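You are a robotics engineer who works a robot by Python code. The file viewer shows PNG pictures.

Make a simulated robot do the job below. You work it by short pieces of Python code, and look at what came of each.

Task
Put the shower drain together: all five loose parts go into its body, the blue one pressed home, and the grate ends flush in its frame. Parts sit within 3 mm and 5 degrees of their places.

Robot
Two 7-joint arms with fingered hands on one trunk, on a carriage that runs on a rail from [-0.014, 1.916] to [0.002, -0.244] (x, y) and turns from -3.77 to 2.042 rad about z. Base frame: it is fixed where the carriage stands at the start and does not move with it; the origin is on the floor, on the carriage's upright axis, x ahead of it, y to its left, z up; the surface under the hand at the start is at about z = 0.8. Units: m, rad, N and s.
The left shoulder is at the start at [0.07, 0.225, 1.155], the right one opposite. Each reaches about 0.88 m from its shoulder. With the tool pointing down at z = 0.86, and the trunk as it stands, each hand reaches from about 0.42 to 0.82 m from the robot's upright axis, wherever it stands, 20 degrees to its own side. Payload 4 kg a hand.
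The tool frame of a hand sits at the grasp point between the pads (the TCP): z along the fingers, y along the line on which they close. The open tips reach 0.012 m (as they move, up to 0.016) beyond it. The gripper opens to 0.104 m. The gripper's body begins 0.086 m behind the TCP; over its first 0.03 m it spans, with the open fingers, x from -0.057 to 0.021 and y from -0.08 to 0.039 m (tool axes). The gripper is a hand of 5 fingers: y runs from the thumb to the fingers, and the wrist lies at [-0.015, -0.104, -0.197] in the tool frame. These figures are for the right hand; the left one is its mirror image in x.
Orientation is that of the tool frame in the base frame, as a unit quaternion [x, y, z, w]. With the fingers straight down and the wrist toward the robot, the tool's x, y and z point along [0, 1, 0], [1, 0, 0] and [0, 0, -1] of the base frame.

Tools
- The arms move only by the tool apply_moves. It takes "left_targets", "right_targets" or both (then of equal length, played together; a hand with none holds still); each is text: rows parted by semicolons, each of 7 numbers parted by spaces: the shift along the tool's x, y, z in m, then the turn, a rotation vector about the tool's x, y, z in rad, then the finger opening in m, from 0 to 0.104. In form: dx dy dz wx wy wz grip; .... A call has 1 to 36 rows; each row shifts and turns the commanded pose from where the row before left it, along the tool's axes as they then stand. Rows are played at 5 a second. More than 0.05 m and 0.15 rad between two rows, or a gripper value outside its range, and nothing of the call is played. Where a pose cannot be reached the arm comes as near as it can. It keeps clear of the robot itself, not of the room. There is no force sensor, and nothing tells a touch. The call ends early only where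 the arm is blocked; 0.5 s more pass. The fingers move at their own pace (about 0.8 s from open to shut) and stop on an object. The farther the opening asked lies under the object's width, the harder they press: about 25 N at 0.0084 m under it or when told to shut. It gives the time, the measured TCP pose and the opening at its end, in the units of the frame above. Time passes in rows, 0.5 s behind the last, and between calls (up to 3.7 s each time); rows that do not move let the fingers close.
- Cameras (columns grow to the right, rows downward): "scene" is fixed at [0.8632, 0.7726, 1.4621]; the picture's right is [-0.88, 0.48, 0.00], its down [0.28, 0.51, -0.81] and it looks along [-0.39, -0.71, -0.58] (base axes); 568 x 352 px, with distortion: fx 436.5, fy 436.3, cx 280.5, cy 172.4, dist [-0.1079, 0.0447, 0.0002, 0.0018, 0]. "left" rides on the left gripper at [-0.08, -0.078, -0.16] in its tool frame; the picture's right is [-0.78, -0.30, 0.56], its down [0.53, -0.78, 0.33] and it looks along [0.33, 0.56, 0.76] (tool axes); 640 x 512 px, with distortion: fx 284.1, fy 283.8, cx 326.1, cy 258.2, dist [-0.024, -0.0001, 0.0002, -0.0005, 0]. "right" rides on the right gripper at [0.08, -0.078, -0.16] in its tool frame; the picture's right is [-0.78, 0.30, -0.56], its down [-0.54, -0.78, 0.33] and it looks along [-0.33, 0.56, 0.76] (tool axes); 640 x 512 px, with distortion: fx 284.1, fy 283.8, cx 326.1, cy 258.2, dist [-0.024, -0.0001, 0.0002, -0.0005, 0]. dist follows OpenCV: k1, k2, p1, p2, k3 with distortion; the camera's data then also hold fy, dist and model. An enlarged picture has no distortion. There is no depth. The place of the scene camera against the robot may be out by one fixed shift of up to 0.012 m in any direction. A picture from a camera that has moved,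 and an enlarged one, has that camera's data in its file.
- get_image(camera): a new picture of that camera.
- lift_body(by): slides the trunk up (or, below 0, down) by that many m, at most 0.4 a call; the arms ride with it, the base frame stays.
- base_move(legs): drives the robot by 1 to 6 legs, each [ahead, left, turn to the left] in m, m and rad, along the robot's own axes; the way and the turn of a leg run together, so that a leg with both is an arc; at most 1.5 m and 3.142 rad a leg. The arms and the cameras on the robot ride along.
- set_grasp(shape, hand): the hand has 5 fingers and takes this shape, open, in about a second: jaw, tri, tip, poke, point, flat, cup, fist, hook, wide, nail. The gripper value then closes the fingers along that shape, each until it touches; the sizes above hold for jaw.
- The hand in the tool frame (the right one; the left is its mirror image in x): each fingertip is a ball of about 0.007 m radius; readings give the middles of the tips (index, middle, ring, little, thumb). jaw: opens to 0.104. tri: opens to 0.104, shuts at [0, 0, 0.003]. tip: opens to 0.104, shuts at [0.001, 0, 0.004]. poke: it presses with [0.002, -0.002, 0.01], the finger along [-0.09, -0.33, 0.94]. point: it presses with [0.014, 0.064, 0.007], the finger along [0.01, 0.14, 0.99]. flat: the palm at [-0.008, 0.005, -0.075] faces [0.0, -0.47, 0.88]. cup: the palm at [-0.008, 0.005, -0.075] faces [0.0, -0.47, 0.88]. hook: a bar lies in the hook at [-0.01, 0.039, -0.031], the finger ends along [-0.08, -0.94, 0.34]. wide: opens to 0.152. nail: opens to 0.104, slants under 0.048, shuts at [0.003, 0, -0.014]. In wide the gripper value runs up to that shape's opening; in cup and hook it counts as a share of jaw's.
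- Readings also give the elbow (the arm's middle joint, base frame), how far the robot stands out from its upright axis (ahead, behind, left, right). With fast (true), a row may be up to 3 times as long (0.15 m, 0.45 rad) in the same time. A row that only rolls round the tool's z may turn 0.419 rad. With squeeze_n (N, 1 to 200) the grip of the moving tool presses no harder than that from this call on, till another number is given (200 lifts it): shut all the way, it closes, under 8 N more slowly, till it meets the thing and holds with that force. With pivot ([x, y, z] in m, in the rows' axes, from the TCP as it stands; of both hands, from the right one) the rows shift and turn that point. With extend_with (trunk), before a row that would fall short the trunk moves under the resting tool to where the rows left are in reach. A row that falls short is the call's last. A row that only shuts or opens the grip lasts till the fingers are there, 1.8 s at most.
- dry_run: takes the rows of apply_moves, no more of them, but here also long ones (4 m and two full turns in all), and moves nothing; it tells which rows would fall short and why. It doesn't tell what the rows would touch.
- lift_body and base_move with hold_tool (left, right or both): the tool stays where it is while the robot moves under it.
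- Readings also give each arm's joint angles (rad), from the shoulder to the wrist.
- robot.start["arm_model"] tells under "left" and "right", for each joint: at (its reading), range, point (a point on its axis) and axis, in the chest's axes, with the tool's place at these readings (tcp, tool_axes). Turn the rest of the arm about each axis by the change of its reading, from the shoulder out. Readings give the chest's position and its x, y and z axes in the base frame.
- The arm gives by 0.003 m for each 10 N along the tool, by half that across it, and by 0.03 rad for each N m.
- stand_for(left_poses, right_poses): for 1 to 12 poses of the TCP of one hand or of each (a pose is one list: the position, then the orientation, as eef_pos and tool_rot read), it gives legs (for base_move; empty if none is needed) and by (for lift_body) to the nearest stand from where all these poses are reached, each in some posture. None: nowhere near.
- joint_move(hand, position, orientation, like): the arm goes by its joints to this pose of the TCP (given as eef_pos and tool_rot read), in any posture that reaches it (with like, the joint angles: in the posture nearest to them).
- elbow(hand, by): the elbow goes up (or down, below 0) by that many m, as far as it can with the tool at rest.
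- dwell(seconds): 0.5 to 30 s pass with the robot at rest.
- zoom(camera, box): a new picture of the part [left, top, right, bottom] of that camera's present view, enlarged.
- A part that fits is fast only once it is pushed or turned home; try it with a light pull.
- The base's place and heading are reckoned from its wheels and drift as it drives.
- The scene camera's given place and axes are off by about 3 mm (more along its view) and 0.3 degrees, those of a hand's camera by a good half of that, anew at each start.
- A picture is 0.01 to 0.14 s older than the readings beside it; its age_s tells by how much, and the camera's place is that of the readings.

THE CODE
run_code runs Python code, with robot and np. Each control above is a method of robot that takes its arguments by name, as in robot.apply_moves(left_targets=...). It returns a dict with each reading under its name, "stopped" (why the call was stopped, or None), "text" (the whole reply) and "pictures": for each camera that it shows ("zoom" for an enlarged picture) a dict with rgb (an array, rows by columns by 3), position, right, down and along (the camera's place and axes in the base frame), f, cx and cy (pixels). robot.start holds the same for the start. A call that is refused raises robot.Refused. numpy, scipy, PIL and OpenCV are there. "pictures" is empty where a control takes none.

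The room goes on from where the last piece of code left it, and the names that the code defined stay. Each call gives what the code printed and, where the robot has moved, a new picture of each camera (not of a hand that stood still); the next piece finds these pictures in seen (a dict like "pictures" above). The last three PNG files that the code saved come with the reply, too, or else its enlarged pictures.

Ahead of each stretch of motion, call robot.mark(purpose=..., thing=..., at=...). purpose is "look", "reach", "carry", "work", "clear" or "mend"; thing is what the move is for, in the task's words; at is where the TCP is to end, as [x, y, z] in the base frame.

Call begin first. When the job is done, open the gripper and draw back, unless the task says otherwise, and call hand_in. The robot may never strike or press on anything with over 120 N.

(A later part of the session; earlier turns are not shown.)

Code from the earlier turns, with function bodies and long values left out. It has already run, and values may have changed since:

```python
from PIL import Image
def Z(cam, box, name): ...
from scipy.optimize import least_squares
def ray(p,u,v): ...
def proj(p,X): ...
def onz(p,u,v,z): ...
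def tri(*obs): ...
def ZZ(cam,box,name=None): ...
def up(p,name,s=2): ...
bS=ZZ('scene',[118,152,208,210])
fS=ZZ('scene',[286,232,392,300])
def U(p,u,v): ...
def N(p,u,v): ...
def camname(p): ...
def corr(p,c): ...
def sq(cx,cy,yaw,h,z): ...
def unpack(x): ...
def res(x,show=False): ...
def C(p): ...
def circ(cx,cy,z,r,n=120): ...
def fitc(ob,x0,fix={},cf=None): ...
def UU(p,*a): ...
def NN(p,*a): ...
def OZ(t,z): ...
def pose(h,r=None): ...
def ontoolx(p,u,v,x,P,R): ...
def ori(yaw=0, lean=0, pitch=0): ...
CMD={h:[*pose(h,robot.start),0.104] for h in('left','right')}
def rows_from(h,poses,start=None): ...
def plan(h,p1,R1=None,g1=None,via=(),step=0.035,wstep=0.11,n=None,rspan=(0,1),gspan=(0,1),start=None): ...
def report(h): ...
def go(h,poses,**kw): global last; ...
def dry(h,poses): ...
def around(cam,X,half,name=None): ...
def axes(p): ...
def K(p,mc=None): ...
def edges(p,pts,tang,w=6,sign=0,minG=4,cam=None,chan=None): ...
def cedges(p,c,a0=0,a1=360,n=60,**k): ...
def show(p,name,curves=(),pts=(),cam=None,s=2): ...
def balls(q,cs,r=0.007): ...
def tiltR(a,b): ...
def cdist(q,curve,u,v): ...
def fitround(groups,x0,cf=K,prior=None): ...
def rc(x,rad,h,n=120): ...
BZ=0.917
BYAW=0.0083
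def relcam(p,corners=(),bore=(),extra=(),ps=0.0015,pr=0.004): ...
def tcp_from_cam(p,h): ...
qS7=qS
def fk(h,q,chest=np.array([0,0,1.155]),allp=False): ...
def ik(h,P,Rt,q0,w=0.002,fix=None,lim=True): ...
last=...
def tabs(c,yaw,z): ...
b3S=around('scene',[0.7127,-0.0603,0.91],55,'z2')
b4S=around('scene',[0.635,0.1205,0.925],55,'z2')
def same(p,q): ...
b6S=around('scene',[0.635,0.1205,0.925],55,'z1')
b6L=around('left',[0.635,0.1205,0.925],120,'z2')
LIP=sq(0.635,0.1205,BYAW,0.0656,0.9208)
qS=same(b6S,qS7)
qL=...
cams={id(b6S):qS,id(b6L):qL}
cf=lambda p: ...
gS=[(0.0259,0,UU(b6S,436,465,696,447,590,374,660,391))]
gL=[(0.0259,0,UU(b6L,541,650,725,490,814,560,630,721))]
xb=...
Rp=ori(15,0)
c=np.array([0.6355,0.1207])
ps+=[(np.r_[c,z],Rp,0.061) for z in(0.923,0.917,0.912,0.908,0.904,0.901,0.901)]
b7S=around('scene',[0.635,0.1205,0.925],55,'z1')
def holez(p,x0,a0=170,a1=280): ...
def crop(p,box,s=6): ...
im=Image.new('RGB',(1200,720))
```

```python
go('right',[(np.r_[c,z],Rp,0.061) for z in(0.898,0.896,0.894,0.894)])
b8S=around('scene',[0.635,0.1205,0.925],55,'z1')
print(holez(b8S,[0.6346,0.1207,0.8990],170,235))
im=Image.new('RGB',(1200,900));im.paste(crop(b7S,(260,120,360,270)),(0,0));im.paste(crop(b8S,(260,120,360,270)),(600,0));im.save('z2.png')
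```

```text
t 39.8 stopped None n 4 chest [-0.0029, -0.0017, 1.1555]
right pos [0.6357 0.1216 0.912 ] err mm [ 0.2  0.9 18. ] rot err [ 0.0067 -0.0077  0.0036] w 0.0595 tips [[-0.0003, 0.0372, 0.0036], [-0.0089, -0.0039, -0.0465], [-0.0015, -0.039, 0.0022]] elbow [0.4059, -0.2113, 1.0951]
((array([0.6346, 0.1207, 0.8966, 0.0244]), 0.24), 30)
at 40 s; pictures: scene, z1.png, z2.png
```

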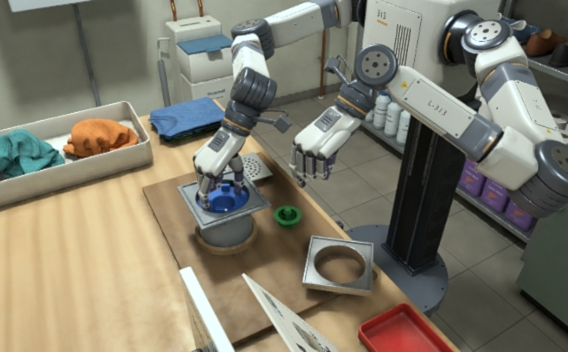

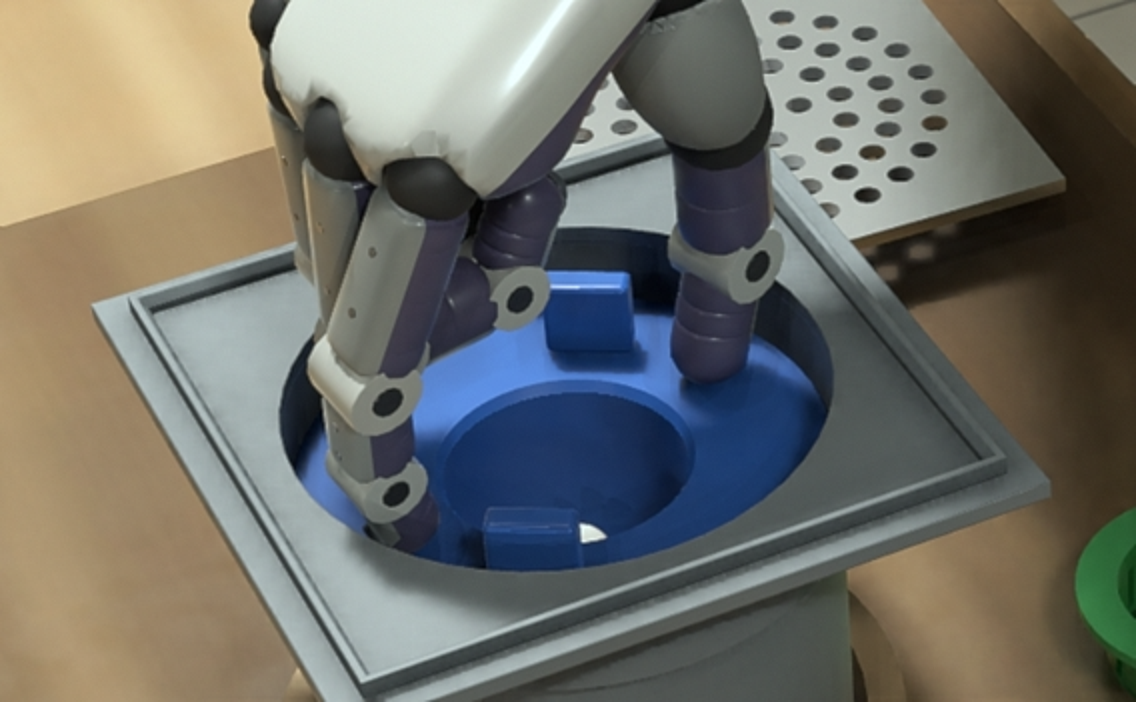

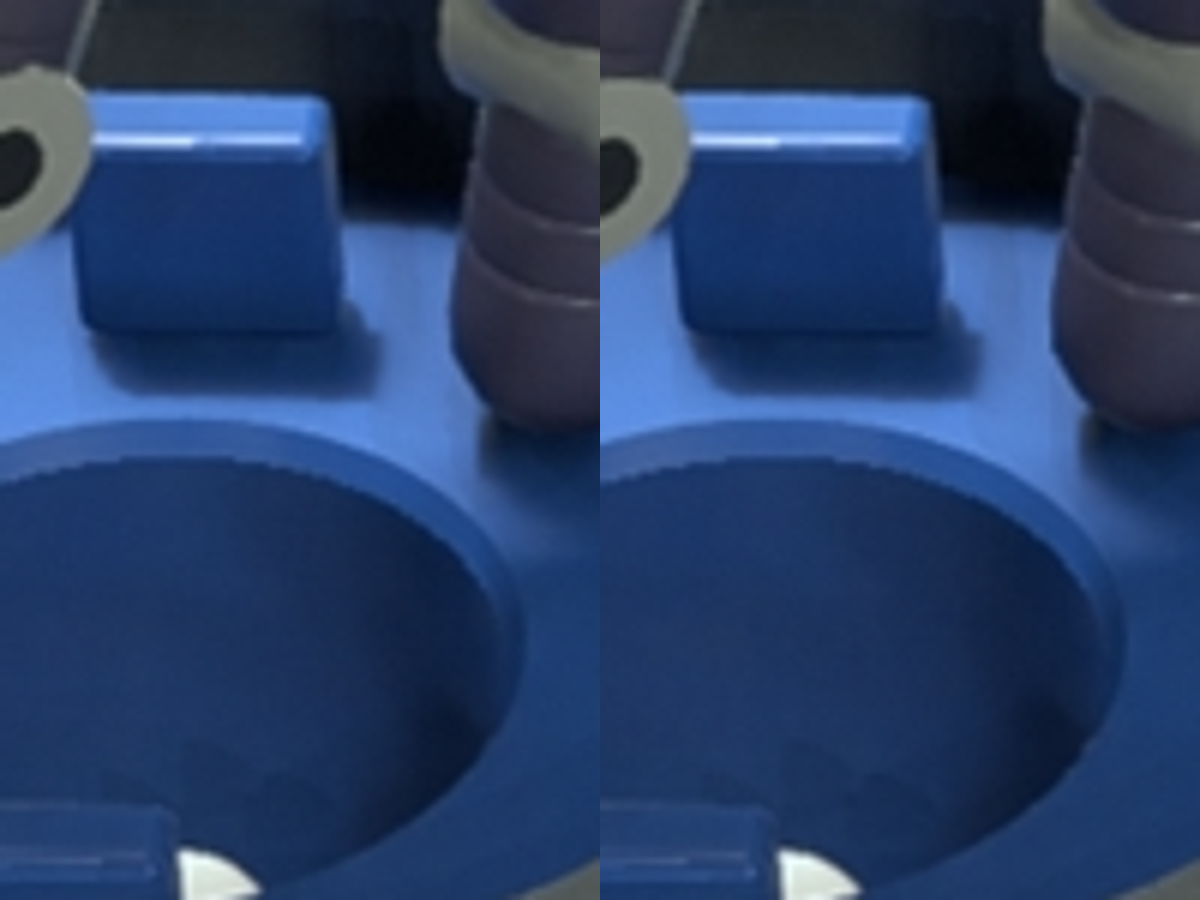

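```python
robot.mark(purpose='work',thing='blue dip tube',at=[0.6158,0.0886,0.918])
tb=np.array([0.6348,0.1206])-0.0375*np.array([np.cos(np.radians(59)),np.sin(np.radians(59))])+[0.0005,0.0002]
Rt=ori(-31,0)
dry('right',[(np.r_[c,0.932],Rp,0.06),(np.r_[tb,0.932],Rt,0.03),(np.r_[tb,0.914],Rt,0.03)])
ps=[(np.r_[c,z],Rp,0.061) for z in(0.902,0.913,0.924)]
ps+=plan('right',np.r_[tb,0.932],Rt,0.029,via=[np.r_[c,0.94],np.r_[tb,0.938]],start=ps[-1],n=8,gspan=(0.15,0.9))
go('right',ps)
b9S=around('scene',[0.635,0.1205,0.925],55,'z1')
b9R=around('right',[0.62,0.095,0.91],130,'z2')
```

```text
every row is in reach
right fingertips at the last pose, as now bent (base frame): [[0.648, 0.069, 0.91], [0.608, 0.083, 0.961], [0.597, 0.071, 0.969], [0.59, 0.061, 0.976], [0.582, 0.108, 0.912]]
t 42.5 stopped None n 11 chest [-0.0004, -0.0014, 1.1579]
right pos [0.6161 0.0896 0.9323] err mm [0.1 0.9 0.3] rot err [ 0.0027 -0.0008 -0.0004] w 0.0238 tips [[0.0, 0.0184, 0.005], [-0.0087, -0.0035, -0.0479], [0.0001, -0.0196, 0.0031]] elbow [0.4019, -0.1669, 1.1239]
at 43 s; pictures: scene, right, z1.png, z2.png
```

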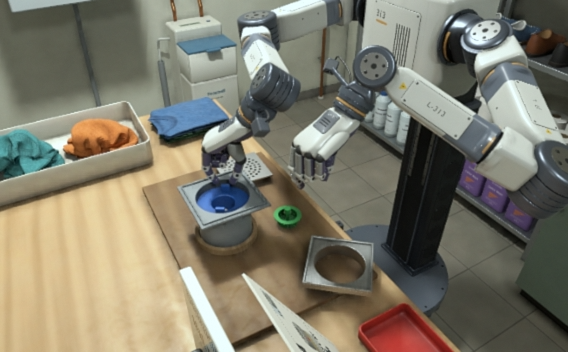

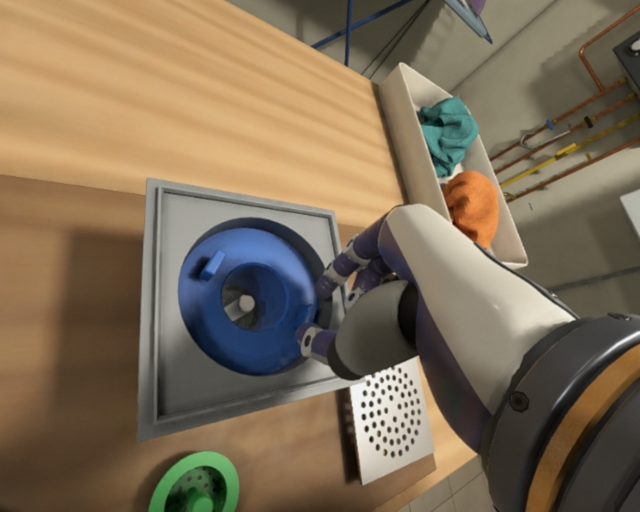

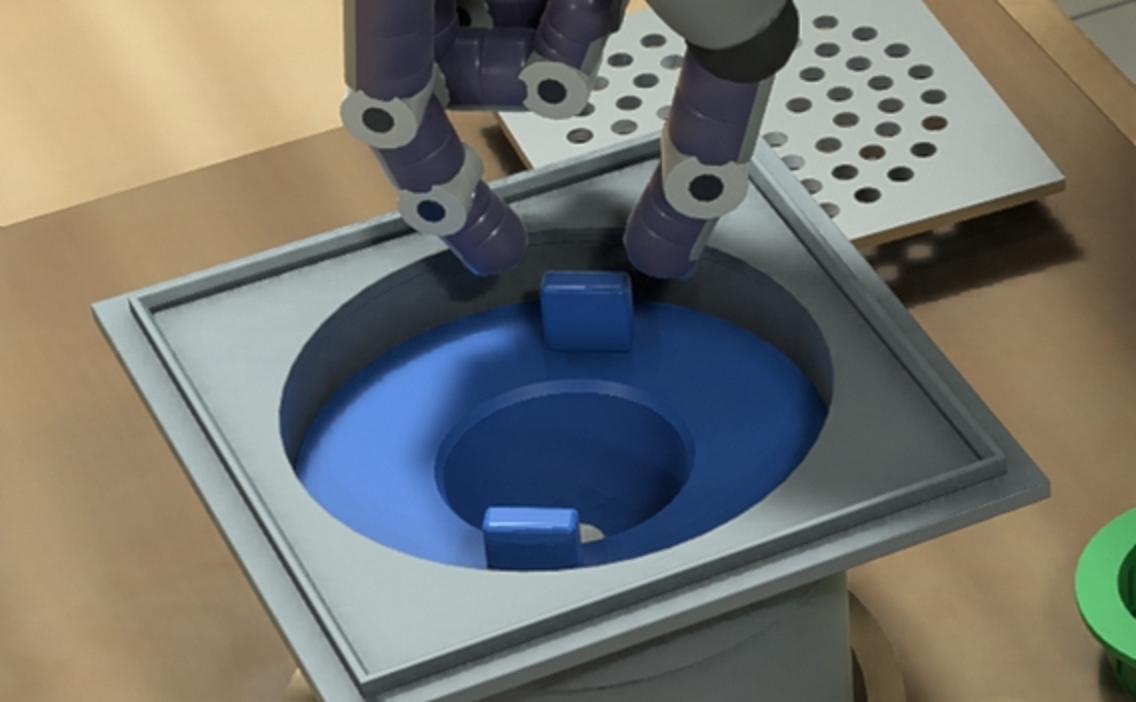

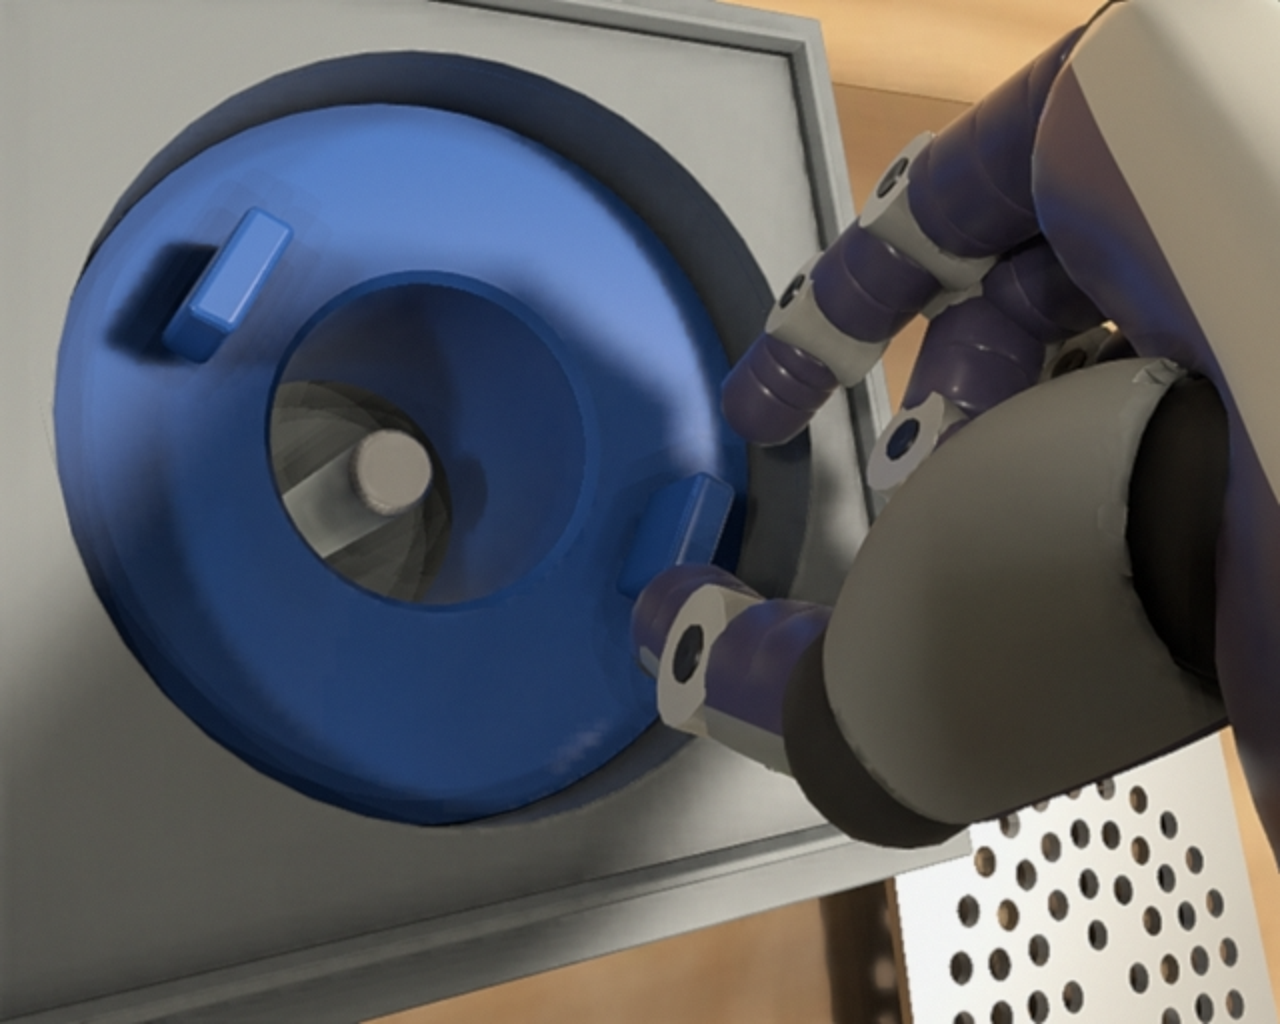

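```python
print(holez(b9S,[0.6346,0.1207,0.8990],170,235))
qR=relcam(b9R,[],UU(b9R,54,400,412,51,810,470,450,827,170,148,660,145,140,665),extra=[])
print('tab',onz(qR,*U(b9R,250,268)[1:],0.9165),onz(qR,*U(b9R,716,482)[1:],0.9165),onz(same(b9S,qS7),*U(b9S,586,278)[1:],0.9165))
P,R=pose('right');tips=np.array(last['right_fingertips'])[[0,4]]@R.T+P;print(tips,tips.mean(0))
tb2=tb+np.array([-0.001,-0.0005])
ps=plan('right',np.r_[tb2,0.9145],n=4);ps.append((ps[-1][0],Rt,0.0))
go('right',ps,squeeze_n=3)
b10S=around('scene',[0.635,0.1205,0.925],55)
go('right',[(np.r_[tb2,z],Rt,0.0) for z in(0.916,0.9175,0.9185)])
b11S=around('scene',[0.635,0.1205,0.925],55,'z1')
print(holez(b10S,[0.6346,0.1207,0.8990],170,235),holez(b11S,[0.6346,0.1207,0.8990],170,235))
im=Image.new('RGB',(1200,900));im.paste(crop(b10S,(245,90,345,240)),(0,0));im.paste(crop(b11S,(245,90,345,240)),(600,0));im.save('z2.png')
```

```text
((array([0.6346, 0.1207, 0.8966, 0.0244]), 0.23), 30)
cam corr [ 0.0017 -0.0005 -0.0001  0.0019  0.0016  0.0007] res 1.15
tab [0.6538 0.1523 0.9165] [0.623  0.0849 0.9165] [0.6157 0.0884 0.9165]
[[0.6319 0.0801 0.9273]
 [0.5994 0.0998 0.9292]] [0.6156 0.09   0.9283]
t 45.0 stopped None n 5 chest [-0.0002, -0.0015, 1.1578]
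right pos [0.6165 0.0872 0.9148] err mm [ 1.5 -1.   0.3] rot err [ 0.0017  0.001  -0.0004] w 0.0131 tips [[0.0006, 0.0119, 0.0045], [-0.009, -0.0032, -0.0504], [0.0002, -0.0164, 0.0033]] elbow [0.404, -0.1728, 1.1152]
t 45.9 stopped None n 3 chest [0.0004, 0.0015, 1.1578]
right pos [0.6151 0.0893 0.9179] err mm [ 0.1  1.1 -0.6] rot err [ 0.0027 -0.0008  0.0031] w 0.0122 tips [[0.0006, 0.0119, 0.0045], [-0.0075, -0.0047, -0.0536], [0.0002, -0.0164, 0.0033]] elbow [0.4022, -0.1702, 1.1192]
((array([0.6346, 0.1207, 0.8969, 0.0244]), 0.07), 30) ((array([0.6346, 0.1207, 0.8973, 0.0244]), 0.24), 30)
at 46 s; pictures: scene, right, z1.png, z2.png
```

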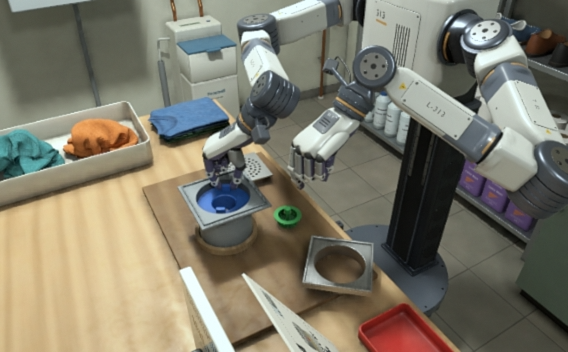

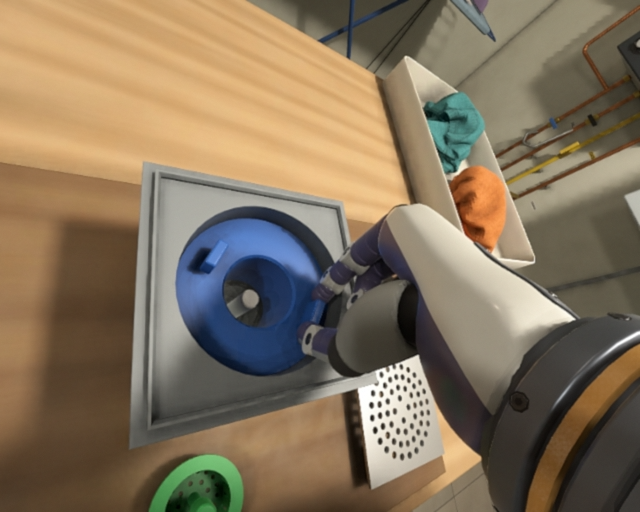

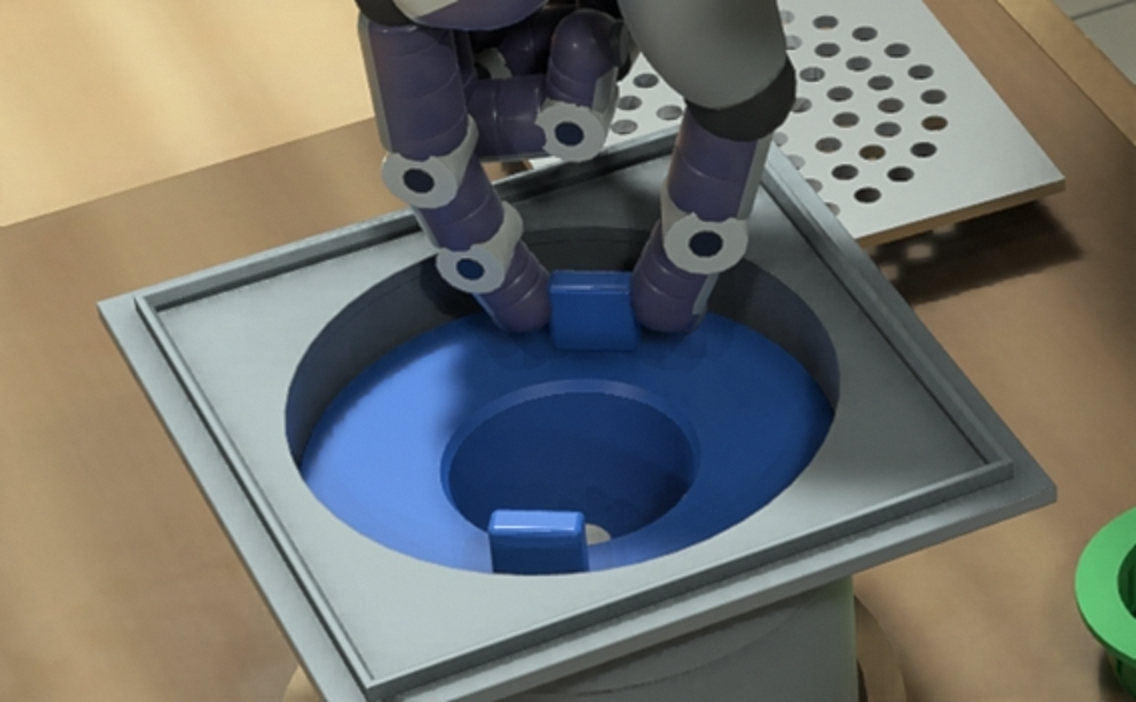

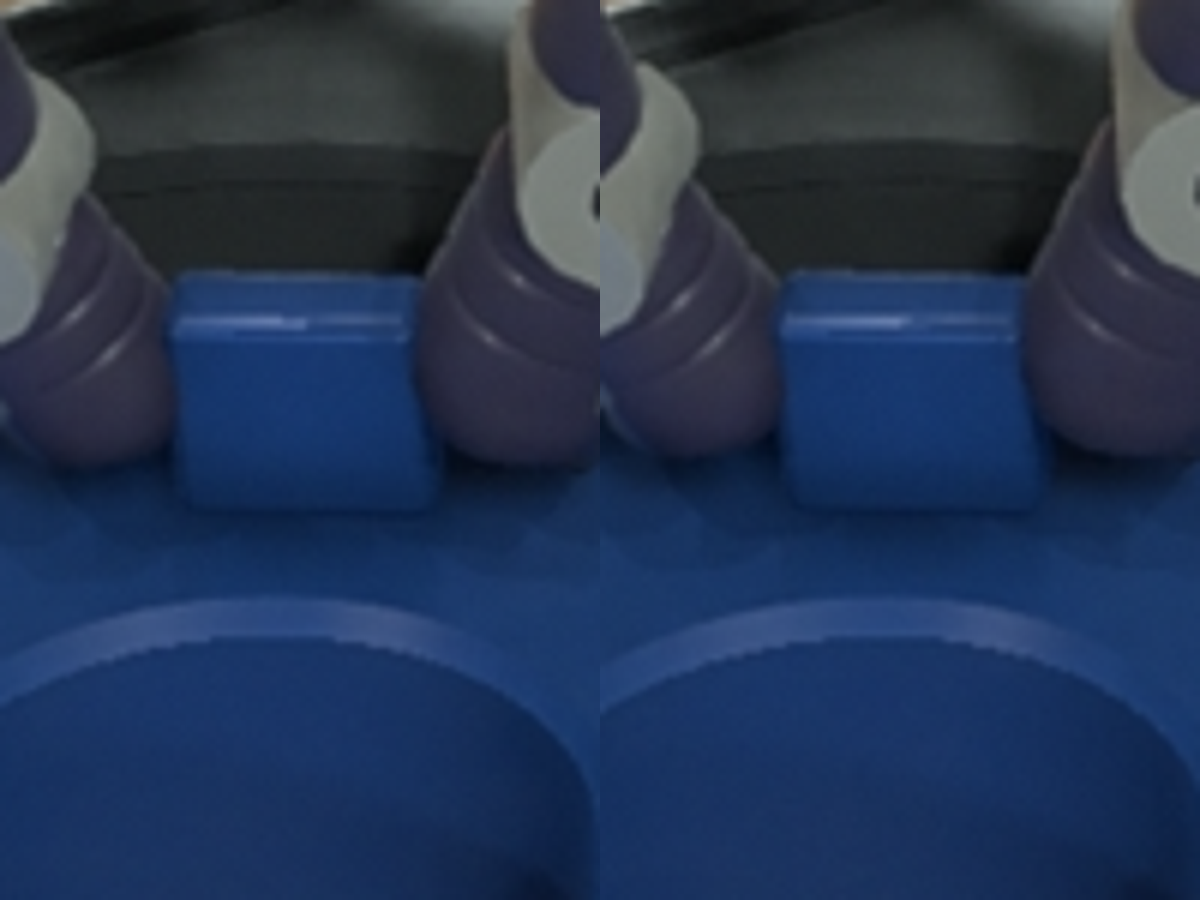

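```python
robot.mark(purpose='clear',thing='blue dip tube',at=[0.54,-0.14,1.0])
p,Rk,g=CMD['right'];p=p-[0,0,0.002]
ps=[(p,Rk,0.030),(p,Rk,0.030)]
ps+=plan('right',[0.54,-0.14,1.0],ori(10,0),0.06,via=[p+[0,0,0.07],p+[0,-0.02,0.10]],start=ps[-1],rspan=(0.2,1),gspan=(0.3,1),step=0.035)
go('right',ps)
b12S=around('scene',[0.635,0.1205,0.925],55,'z1')
b12L=around('left',[0.635,0.1205,0.915],125,'z2')
```

```text
t 49.0 stopped None n 14 chest [0.0005, -0.0005, 1.154]
right pos [ 0.5397 -0.1381  1.002 ] err mm [-0.3  1.9  2. ] rot err [ 0.0018 -0.0041 -0.0032] w 0.0599 tips [[0.0003, 0.0367, 0.004], [-0.0083, -0.0041, -0.0466], [0.0006, -0.0377, 0.003]] elbow [0.3154, -0.4653, 1.1594]
at 49 s; pictures: scene, right, z1.png, z2.png
```

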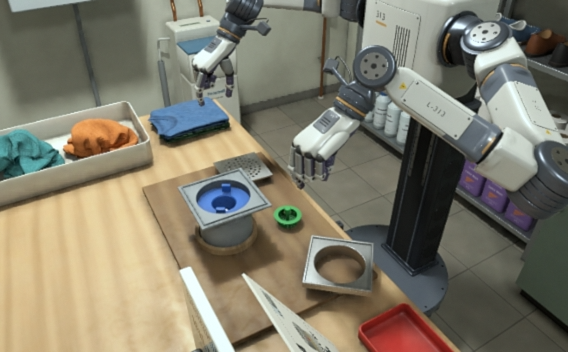

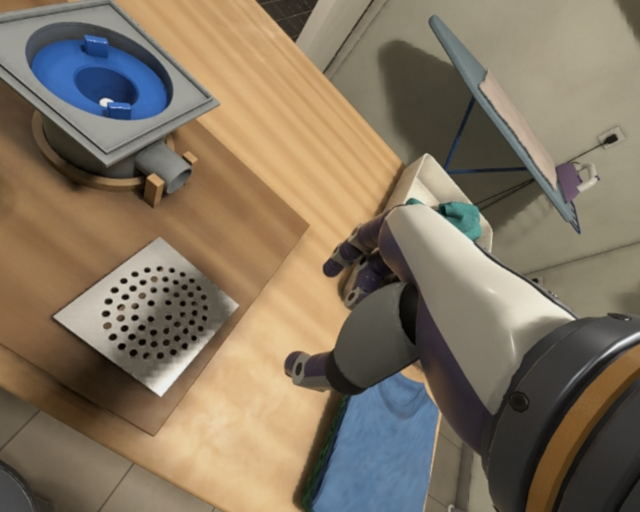

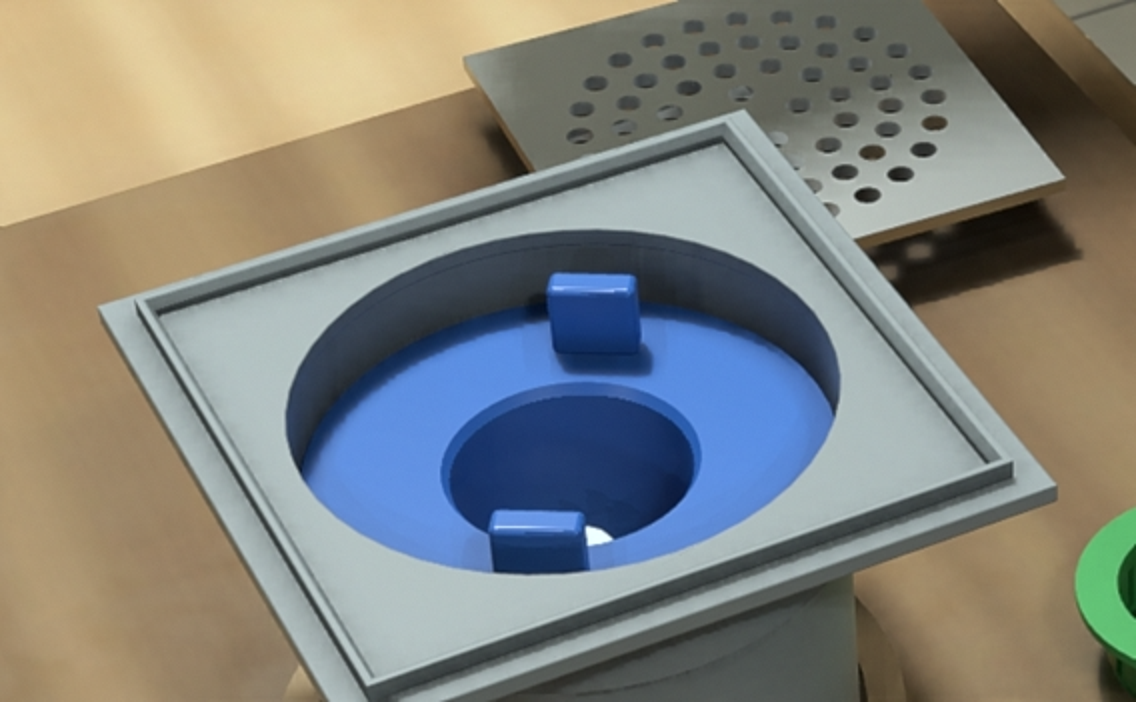

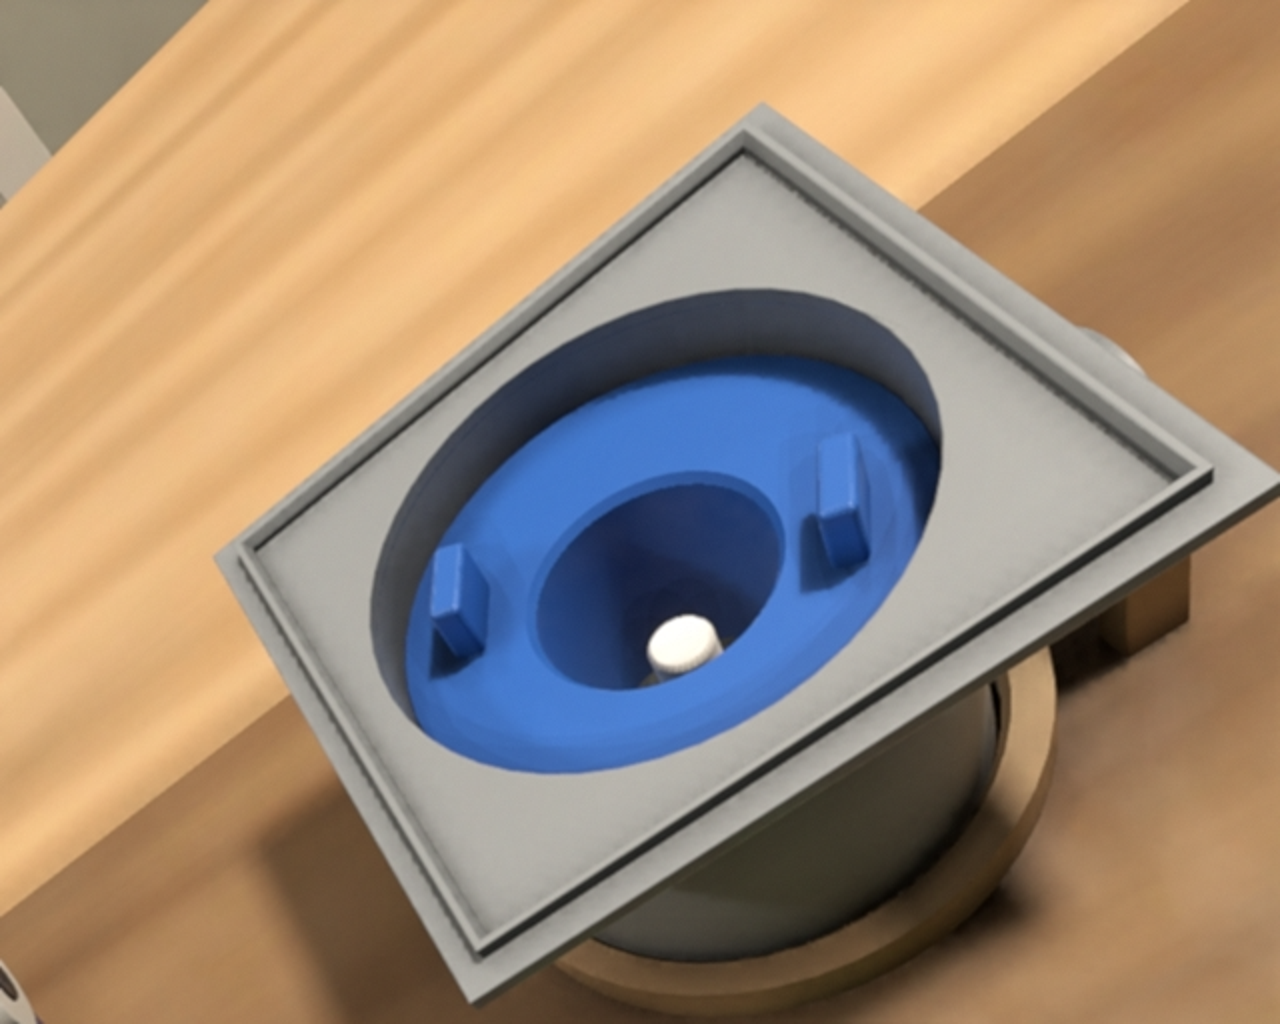

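```python
qS=same(b12S,qS7)
def fitsq(obs_,x0,h,fixz=None,cf=None,tilt=False):
    def f(x):
        z=fixz if fixz is not None else x[3];r=[]
        for i,hh,dz,(p,u,v) in obs_:
            X=sq(0,0,x[2],hh if hh else h,dz)[i]
            if tilt: X=tiltR(x[4],x[5])@X
            r+=list(proj(cf(p),X+[x[0],x[1],z])[0]-[u,v])
        return r
    s=least_squares(f,x0,x_scale=1e-3);print('sq',s.x,'yaw deg',np.degrees(s.x[2]).round(2),'tilt',np.degrees(s.x[4:]).round(2),'rms',np.sqrt(np.mean(s.fun**2)).round(2));return s.x
x=fitsq([(0,0,0,U(b12S,99,307)),(2,0,0,U(b12S,1056,484))],[0.635,0.12,0],0.0719,BZ,lambda p:qS)
x=fitsq([(0,0,0,U(b6S,92,304)),(2,0,0,U(b6S,1049,481))],[0.635,0.12,0],0.0719,BZ,lambda p:qS)
print(fitc(cedges(b12S,[0.6336,0.1217,BZ,0.0544],0,360,60,w=4,cam=qS),[0.635,0.12,BZ,0.0544],{'z':BZ},cf=lambda p:qS))
print(fitc(cedges(b9S,[0.635,0.1205,BZ,0.0544],-60,180,60,w=4,cam=qS),[0.635,0.12,BZ,0.0544],{'z':BZ},cf=lambda p:qS))
green=np.array([0.5027,0.1518])
robot.mark(purpose='reach',thing='green strainer',at=[0.5027,0.1518,0.8515])
go('left',plan('left',np.r_[green,0.875],ori(0,0),0.034,via=[[0.495,0.16,0.96],[0.50,0.152,0.92]],step=0.028))
g1L=around('left',np.r_[green,0.845],100,'z1')
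g1S=around('scene',np.r_[green,0.86],48,'z2')
```

```text
sq [0.6341 0.1219 0.0062] yaw deg 0.35 tilt [] rms 0.27
sq [0.635  0.1204 0.0067] yaw deg 0.38 tilt [] rms 0.06
(array([0.6343, 0.1221, 0.917 , 0.0544]), 0.06)
(array([0.6351, 0.1206, 0.917 , 0.0544]), 0.08)
t 51.0 stopped None n 8 chest [0.0006, -0.0002, 1.154]
left pos [0.5035 0.1517 0.8741] err mm [ 0.8 -0.1 -0.9] rot err [0.0042 0.0014 0.0042] w 0.0338 tips [[-0.0004, 0.0239, 0.0043], [0.0071, -0.0038, -0.0467], [-0.0001, -0.0245, 0.003]] elbow [0.2715, 0.4505, 0.9959]
at 51 s; pictures: scene, left, z1.png, z2.png
```

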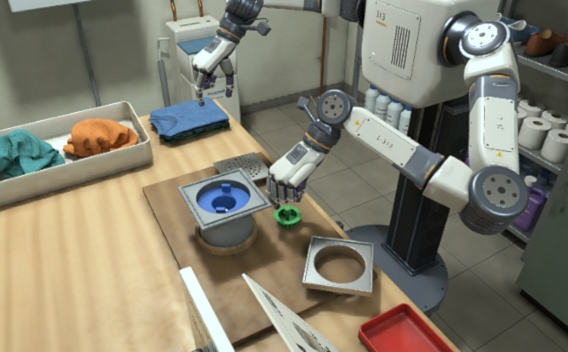

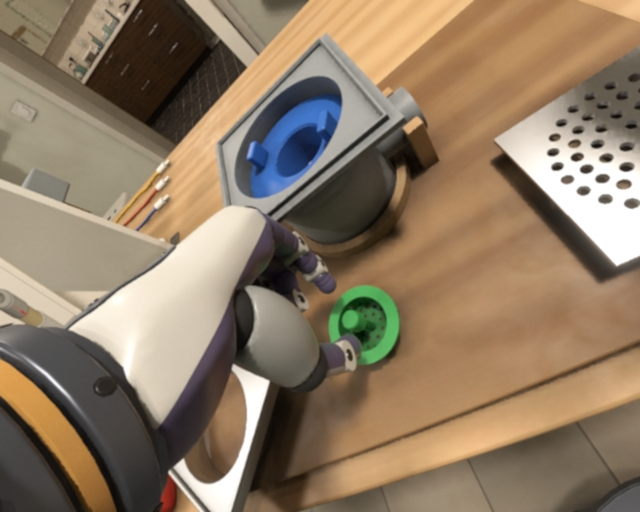

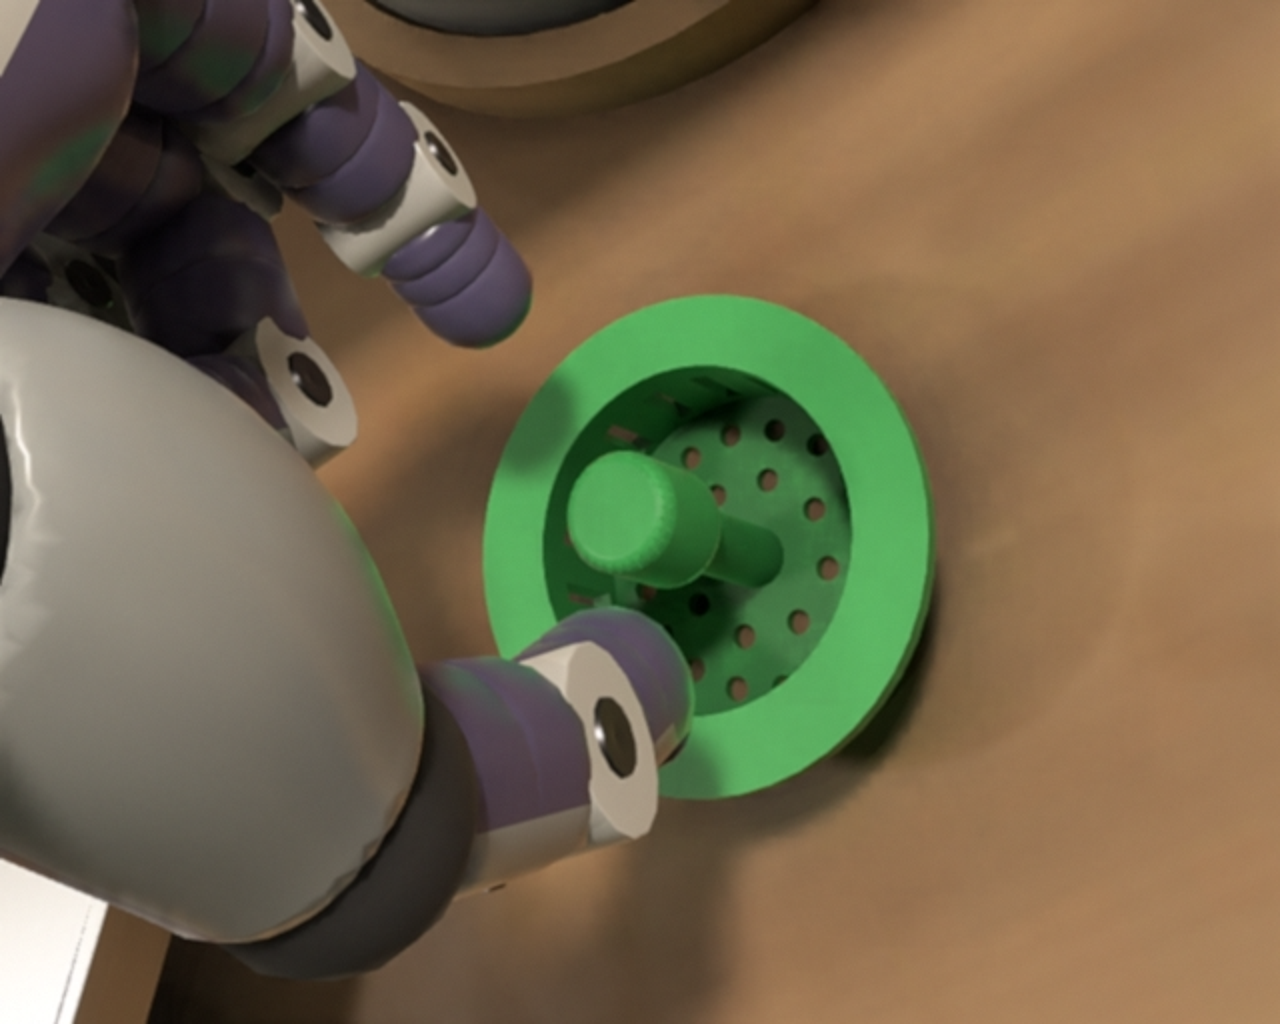

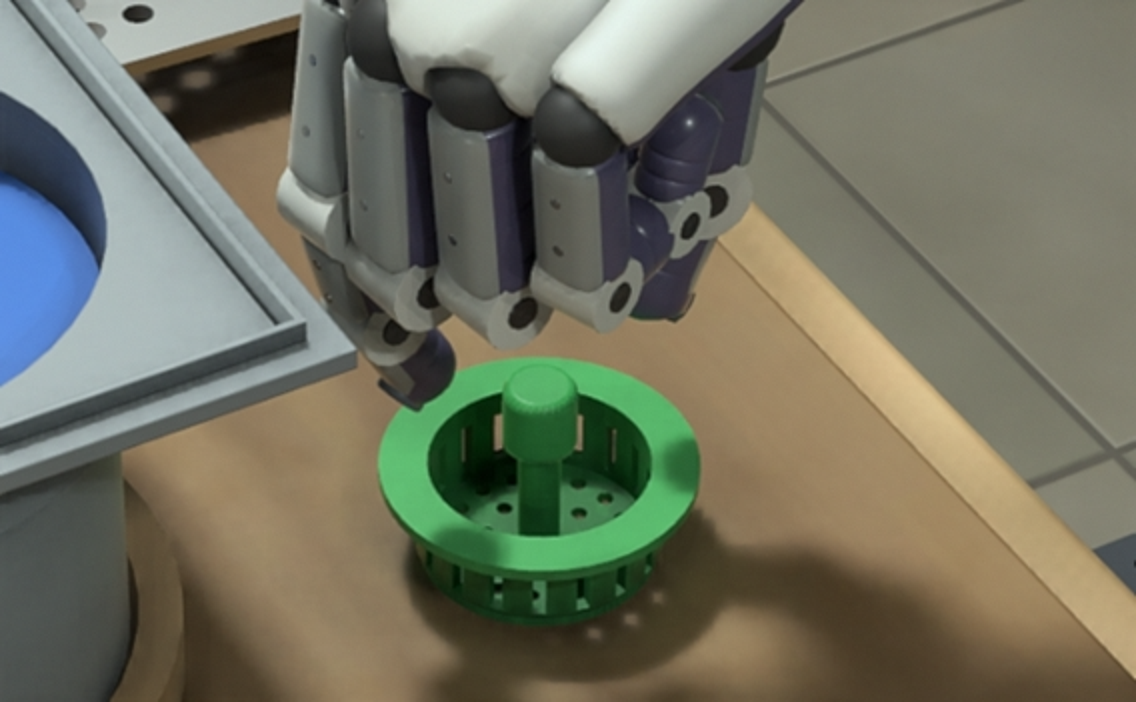

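```python
body=np.array([0.6342,0.122]);BYAW=0.0075;FL=sq(*body,BYAW,0.0719,BZ);LIP=sq(*body,BYAW,0.0656,0.9208)
def relcam(p,corners=(),bore=(),extra=(),ps=0.0015,pr=0.004):
    q0=K(p);cb=circ(*body,BZ,0.0544,360)
    def f(c):
        q=corr(q0,c);r=[]
        for i,(pp,u,v) in corners: r+=list(proj(q,FL[i])[0]-[u,v])
        for X,(pp,u,v) in extra: r+=list(proj(q,X)[0]-[u,v])
        for pp,u,v in bore: r.append(cdist(q,cb,u,v))
        return np.r_[np.array(r)/0.6,c[:3]/ps,c[3:]/pr]
    s=least_squares(f,np.zeros(6),x_scale=1e-3);print('cam corr',s.x,'res',np.sqrt(np.mean(s.fun[:-6]**2)).round(2))
    return corr(q0,s.x)
gx=fitc(UU(g1L,483,565,715,294,930,530,700,800,560,360,860,715),[*green,0.8354,0.0302],{'r':0.0302},cf=K);print(gx)
print(tri((K(g1L),*U(g1L,615,510)[1:]),(same(g1S,qS7),*U(g1S,540,384)[1:])))
print(tcp_from_cam(g1L,'left'))
```

```text
(array([0.5016, 0.1514, 0.8362, 0.0302]), 0.2)
(array([0.5021, 0.1514, 0.8537]), [0.4, 0.4])
[0.5038 0.1506 0.8752]
at 51 s; pictures: none, as the robot has not moved
```

```python
Rg=ori(0,0);pg=np.array([0.5012,0.1525,0.8512])
ps=plan('left',pg,Rg,0.028,n=4);ps.append((pg,Rg,0.0))
go('left',ps,squeeze_n=7)
robot.mark(purpose='carry',thing='green strainer',at=[0.634,0.122,0.918])
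go('left',plan('left',pg+[0,0,0.04],n=4))
g2L=around('left',np.r_[green,0.88],100,'z1')
g2S=around('scene',np.r_[green,0.885],48,'z2')
```

```text
t 53.7 stopped None n 5 chest [0.0005, -0.0003, 1.154]
left pos [0.502  0.1536 0.8507] err mm [ 0.8  1.1 -0.5] rot err [0.0014 0.0014 0.0042] w 0.0067 tips [[-0.0008, 0.0107, 0.004], [0.0085, -0.0027, -0.0524], [0.0, -0.0124, 0.003]] elbow [0.2631, 0.4532, 0.9882]
t 54.9 stopped None n 4 chest [-0.0003, -0.0013, 1.1546]
left pos [0.5016 0.1525 0.8891] err mm [ 0.4  0.  -2.1] rot err [0.0042 0.0014 0.0042] w 0.0066 tips [[-0.0008, 0.0107, 0.004], [0.008, -0.0022, -0.0579], [0.0, -0.0124, 0.003]] elbow [0.2726, 0.452, 1.0037]
at 55 s; pictures: scene, left, z1.png, z2.png
```

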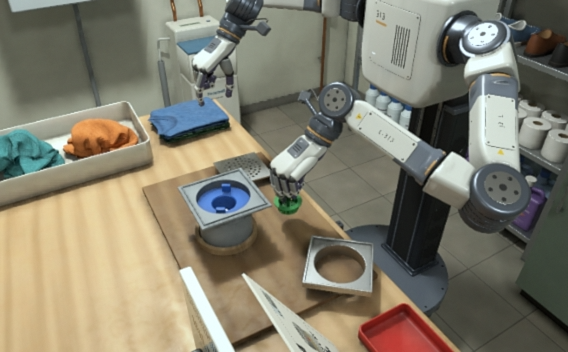

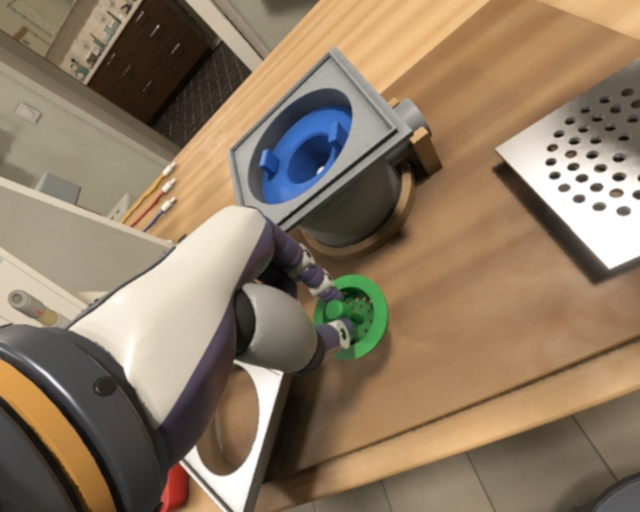

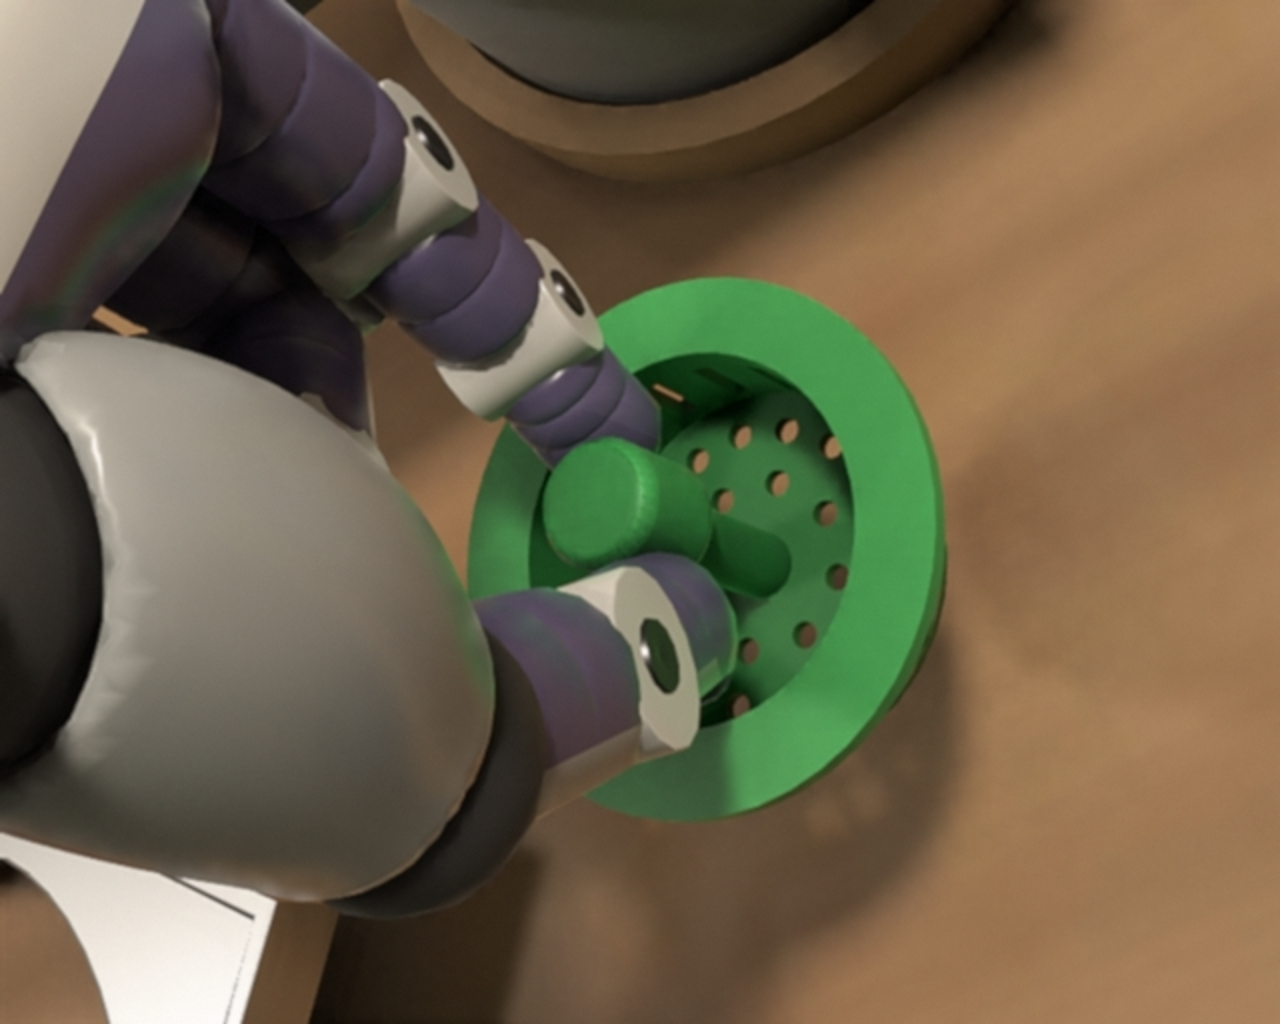

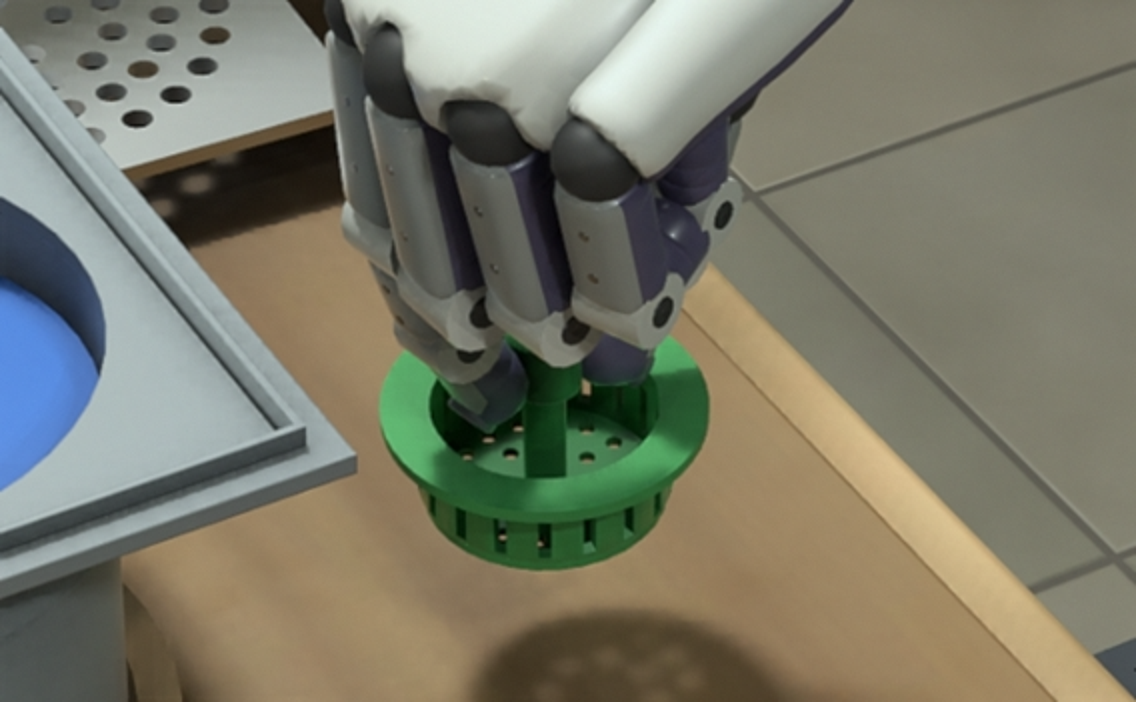

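```python
p0=CMD['left'][0];tg=np.r_[body+[0.0005,0.001],0.942]
ps=plan('left',tg,via=[p0+[0,0,0.10],[0.54,0.143,1.01],[0.62,0.126,1.0],tg+[0,0,0.055]],step=0.026)
for q in ps: print(q[0])
assert all(q[0][2]>0.966 for q in ps if 0.528<q[0][0]<0.625)
go('left',ps)
g3L=around('left',np.r_[body,0.91],170,'z1')
g3S=around('scene',[0.635,0.1205,0.925],55,'z2')
g3R=around('right',np.r_[body,0.92],110,'z3')
```

```text
[0.5012 0.1525 0.895 ]
[0.5016 0.1524 0.9064]
[0.5035 0.1519 0.9254]
[0.5096 0.1505 0.9493]
[0.5217 0.1477 0.9707]
[0.5404 0.1435 0.9862]
[0.5632 0.1384 0.9944]
[0.5873 0.1331 0.9962]
[0.6109 0.128  0.9912]
[0.629  0.1242 0.9755]
[0.634  0.1231 0.9572]
[0.6347 0.123  0.9458]
[0.6347 0.123  0.942 ]
t 57.9 stopped None n 13 chest [-0.0004, -0.0012, 1.1547]
left pos [0.6353 0.1239 0.9409] err mm [ 0.6  0.9 -1.1] rot err [0.0042 0.0014 0.0042] w 0.0083 tips [[-0.0008, 0.0107, 0.004], [0.008, -0.0022, -0.0579], [-0.0019, -0.0122, 0.0034]] elbow [0.3481, 0.3817, 1.0326]
at 58 s; pictures: scene, left, z1.png, z2.png, z3.png
```

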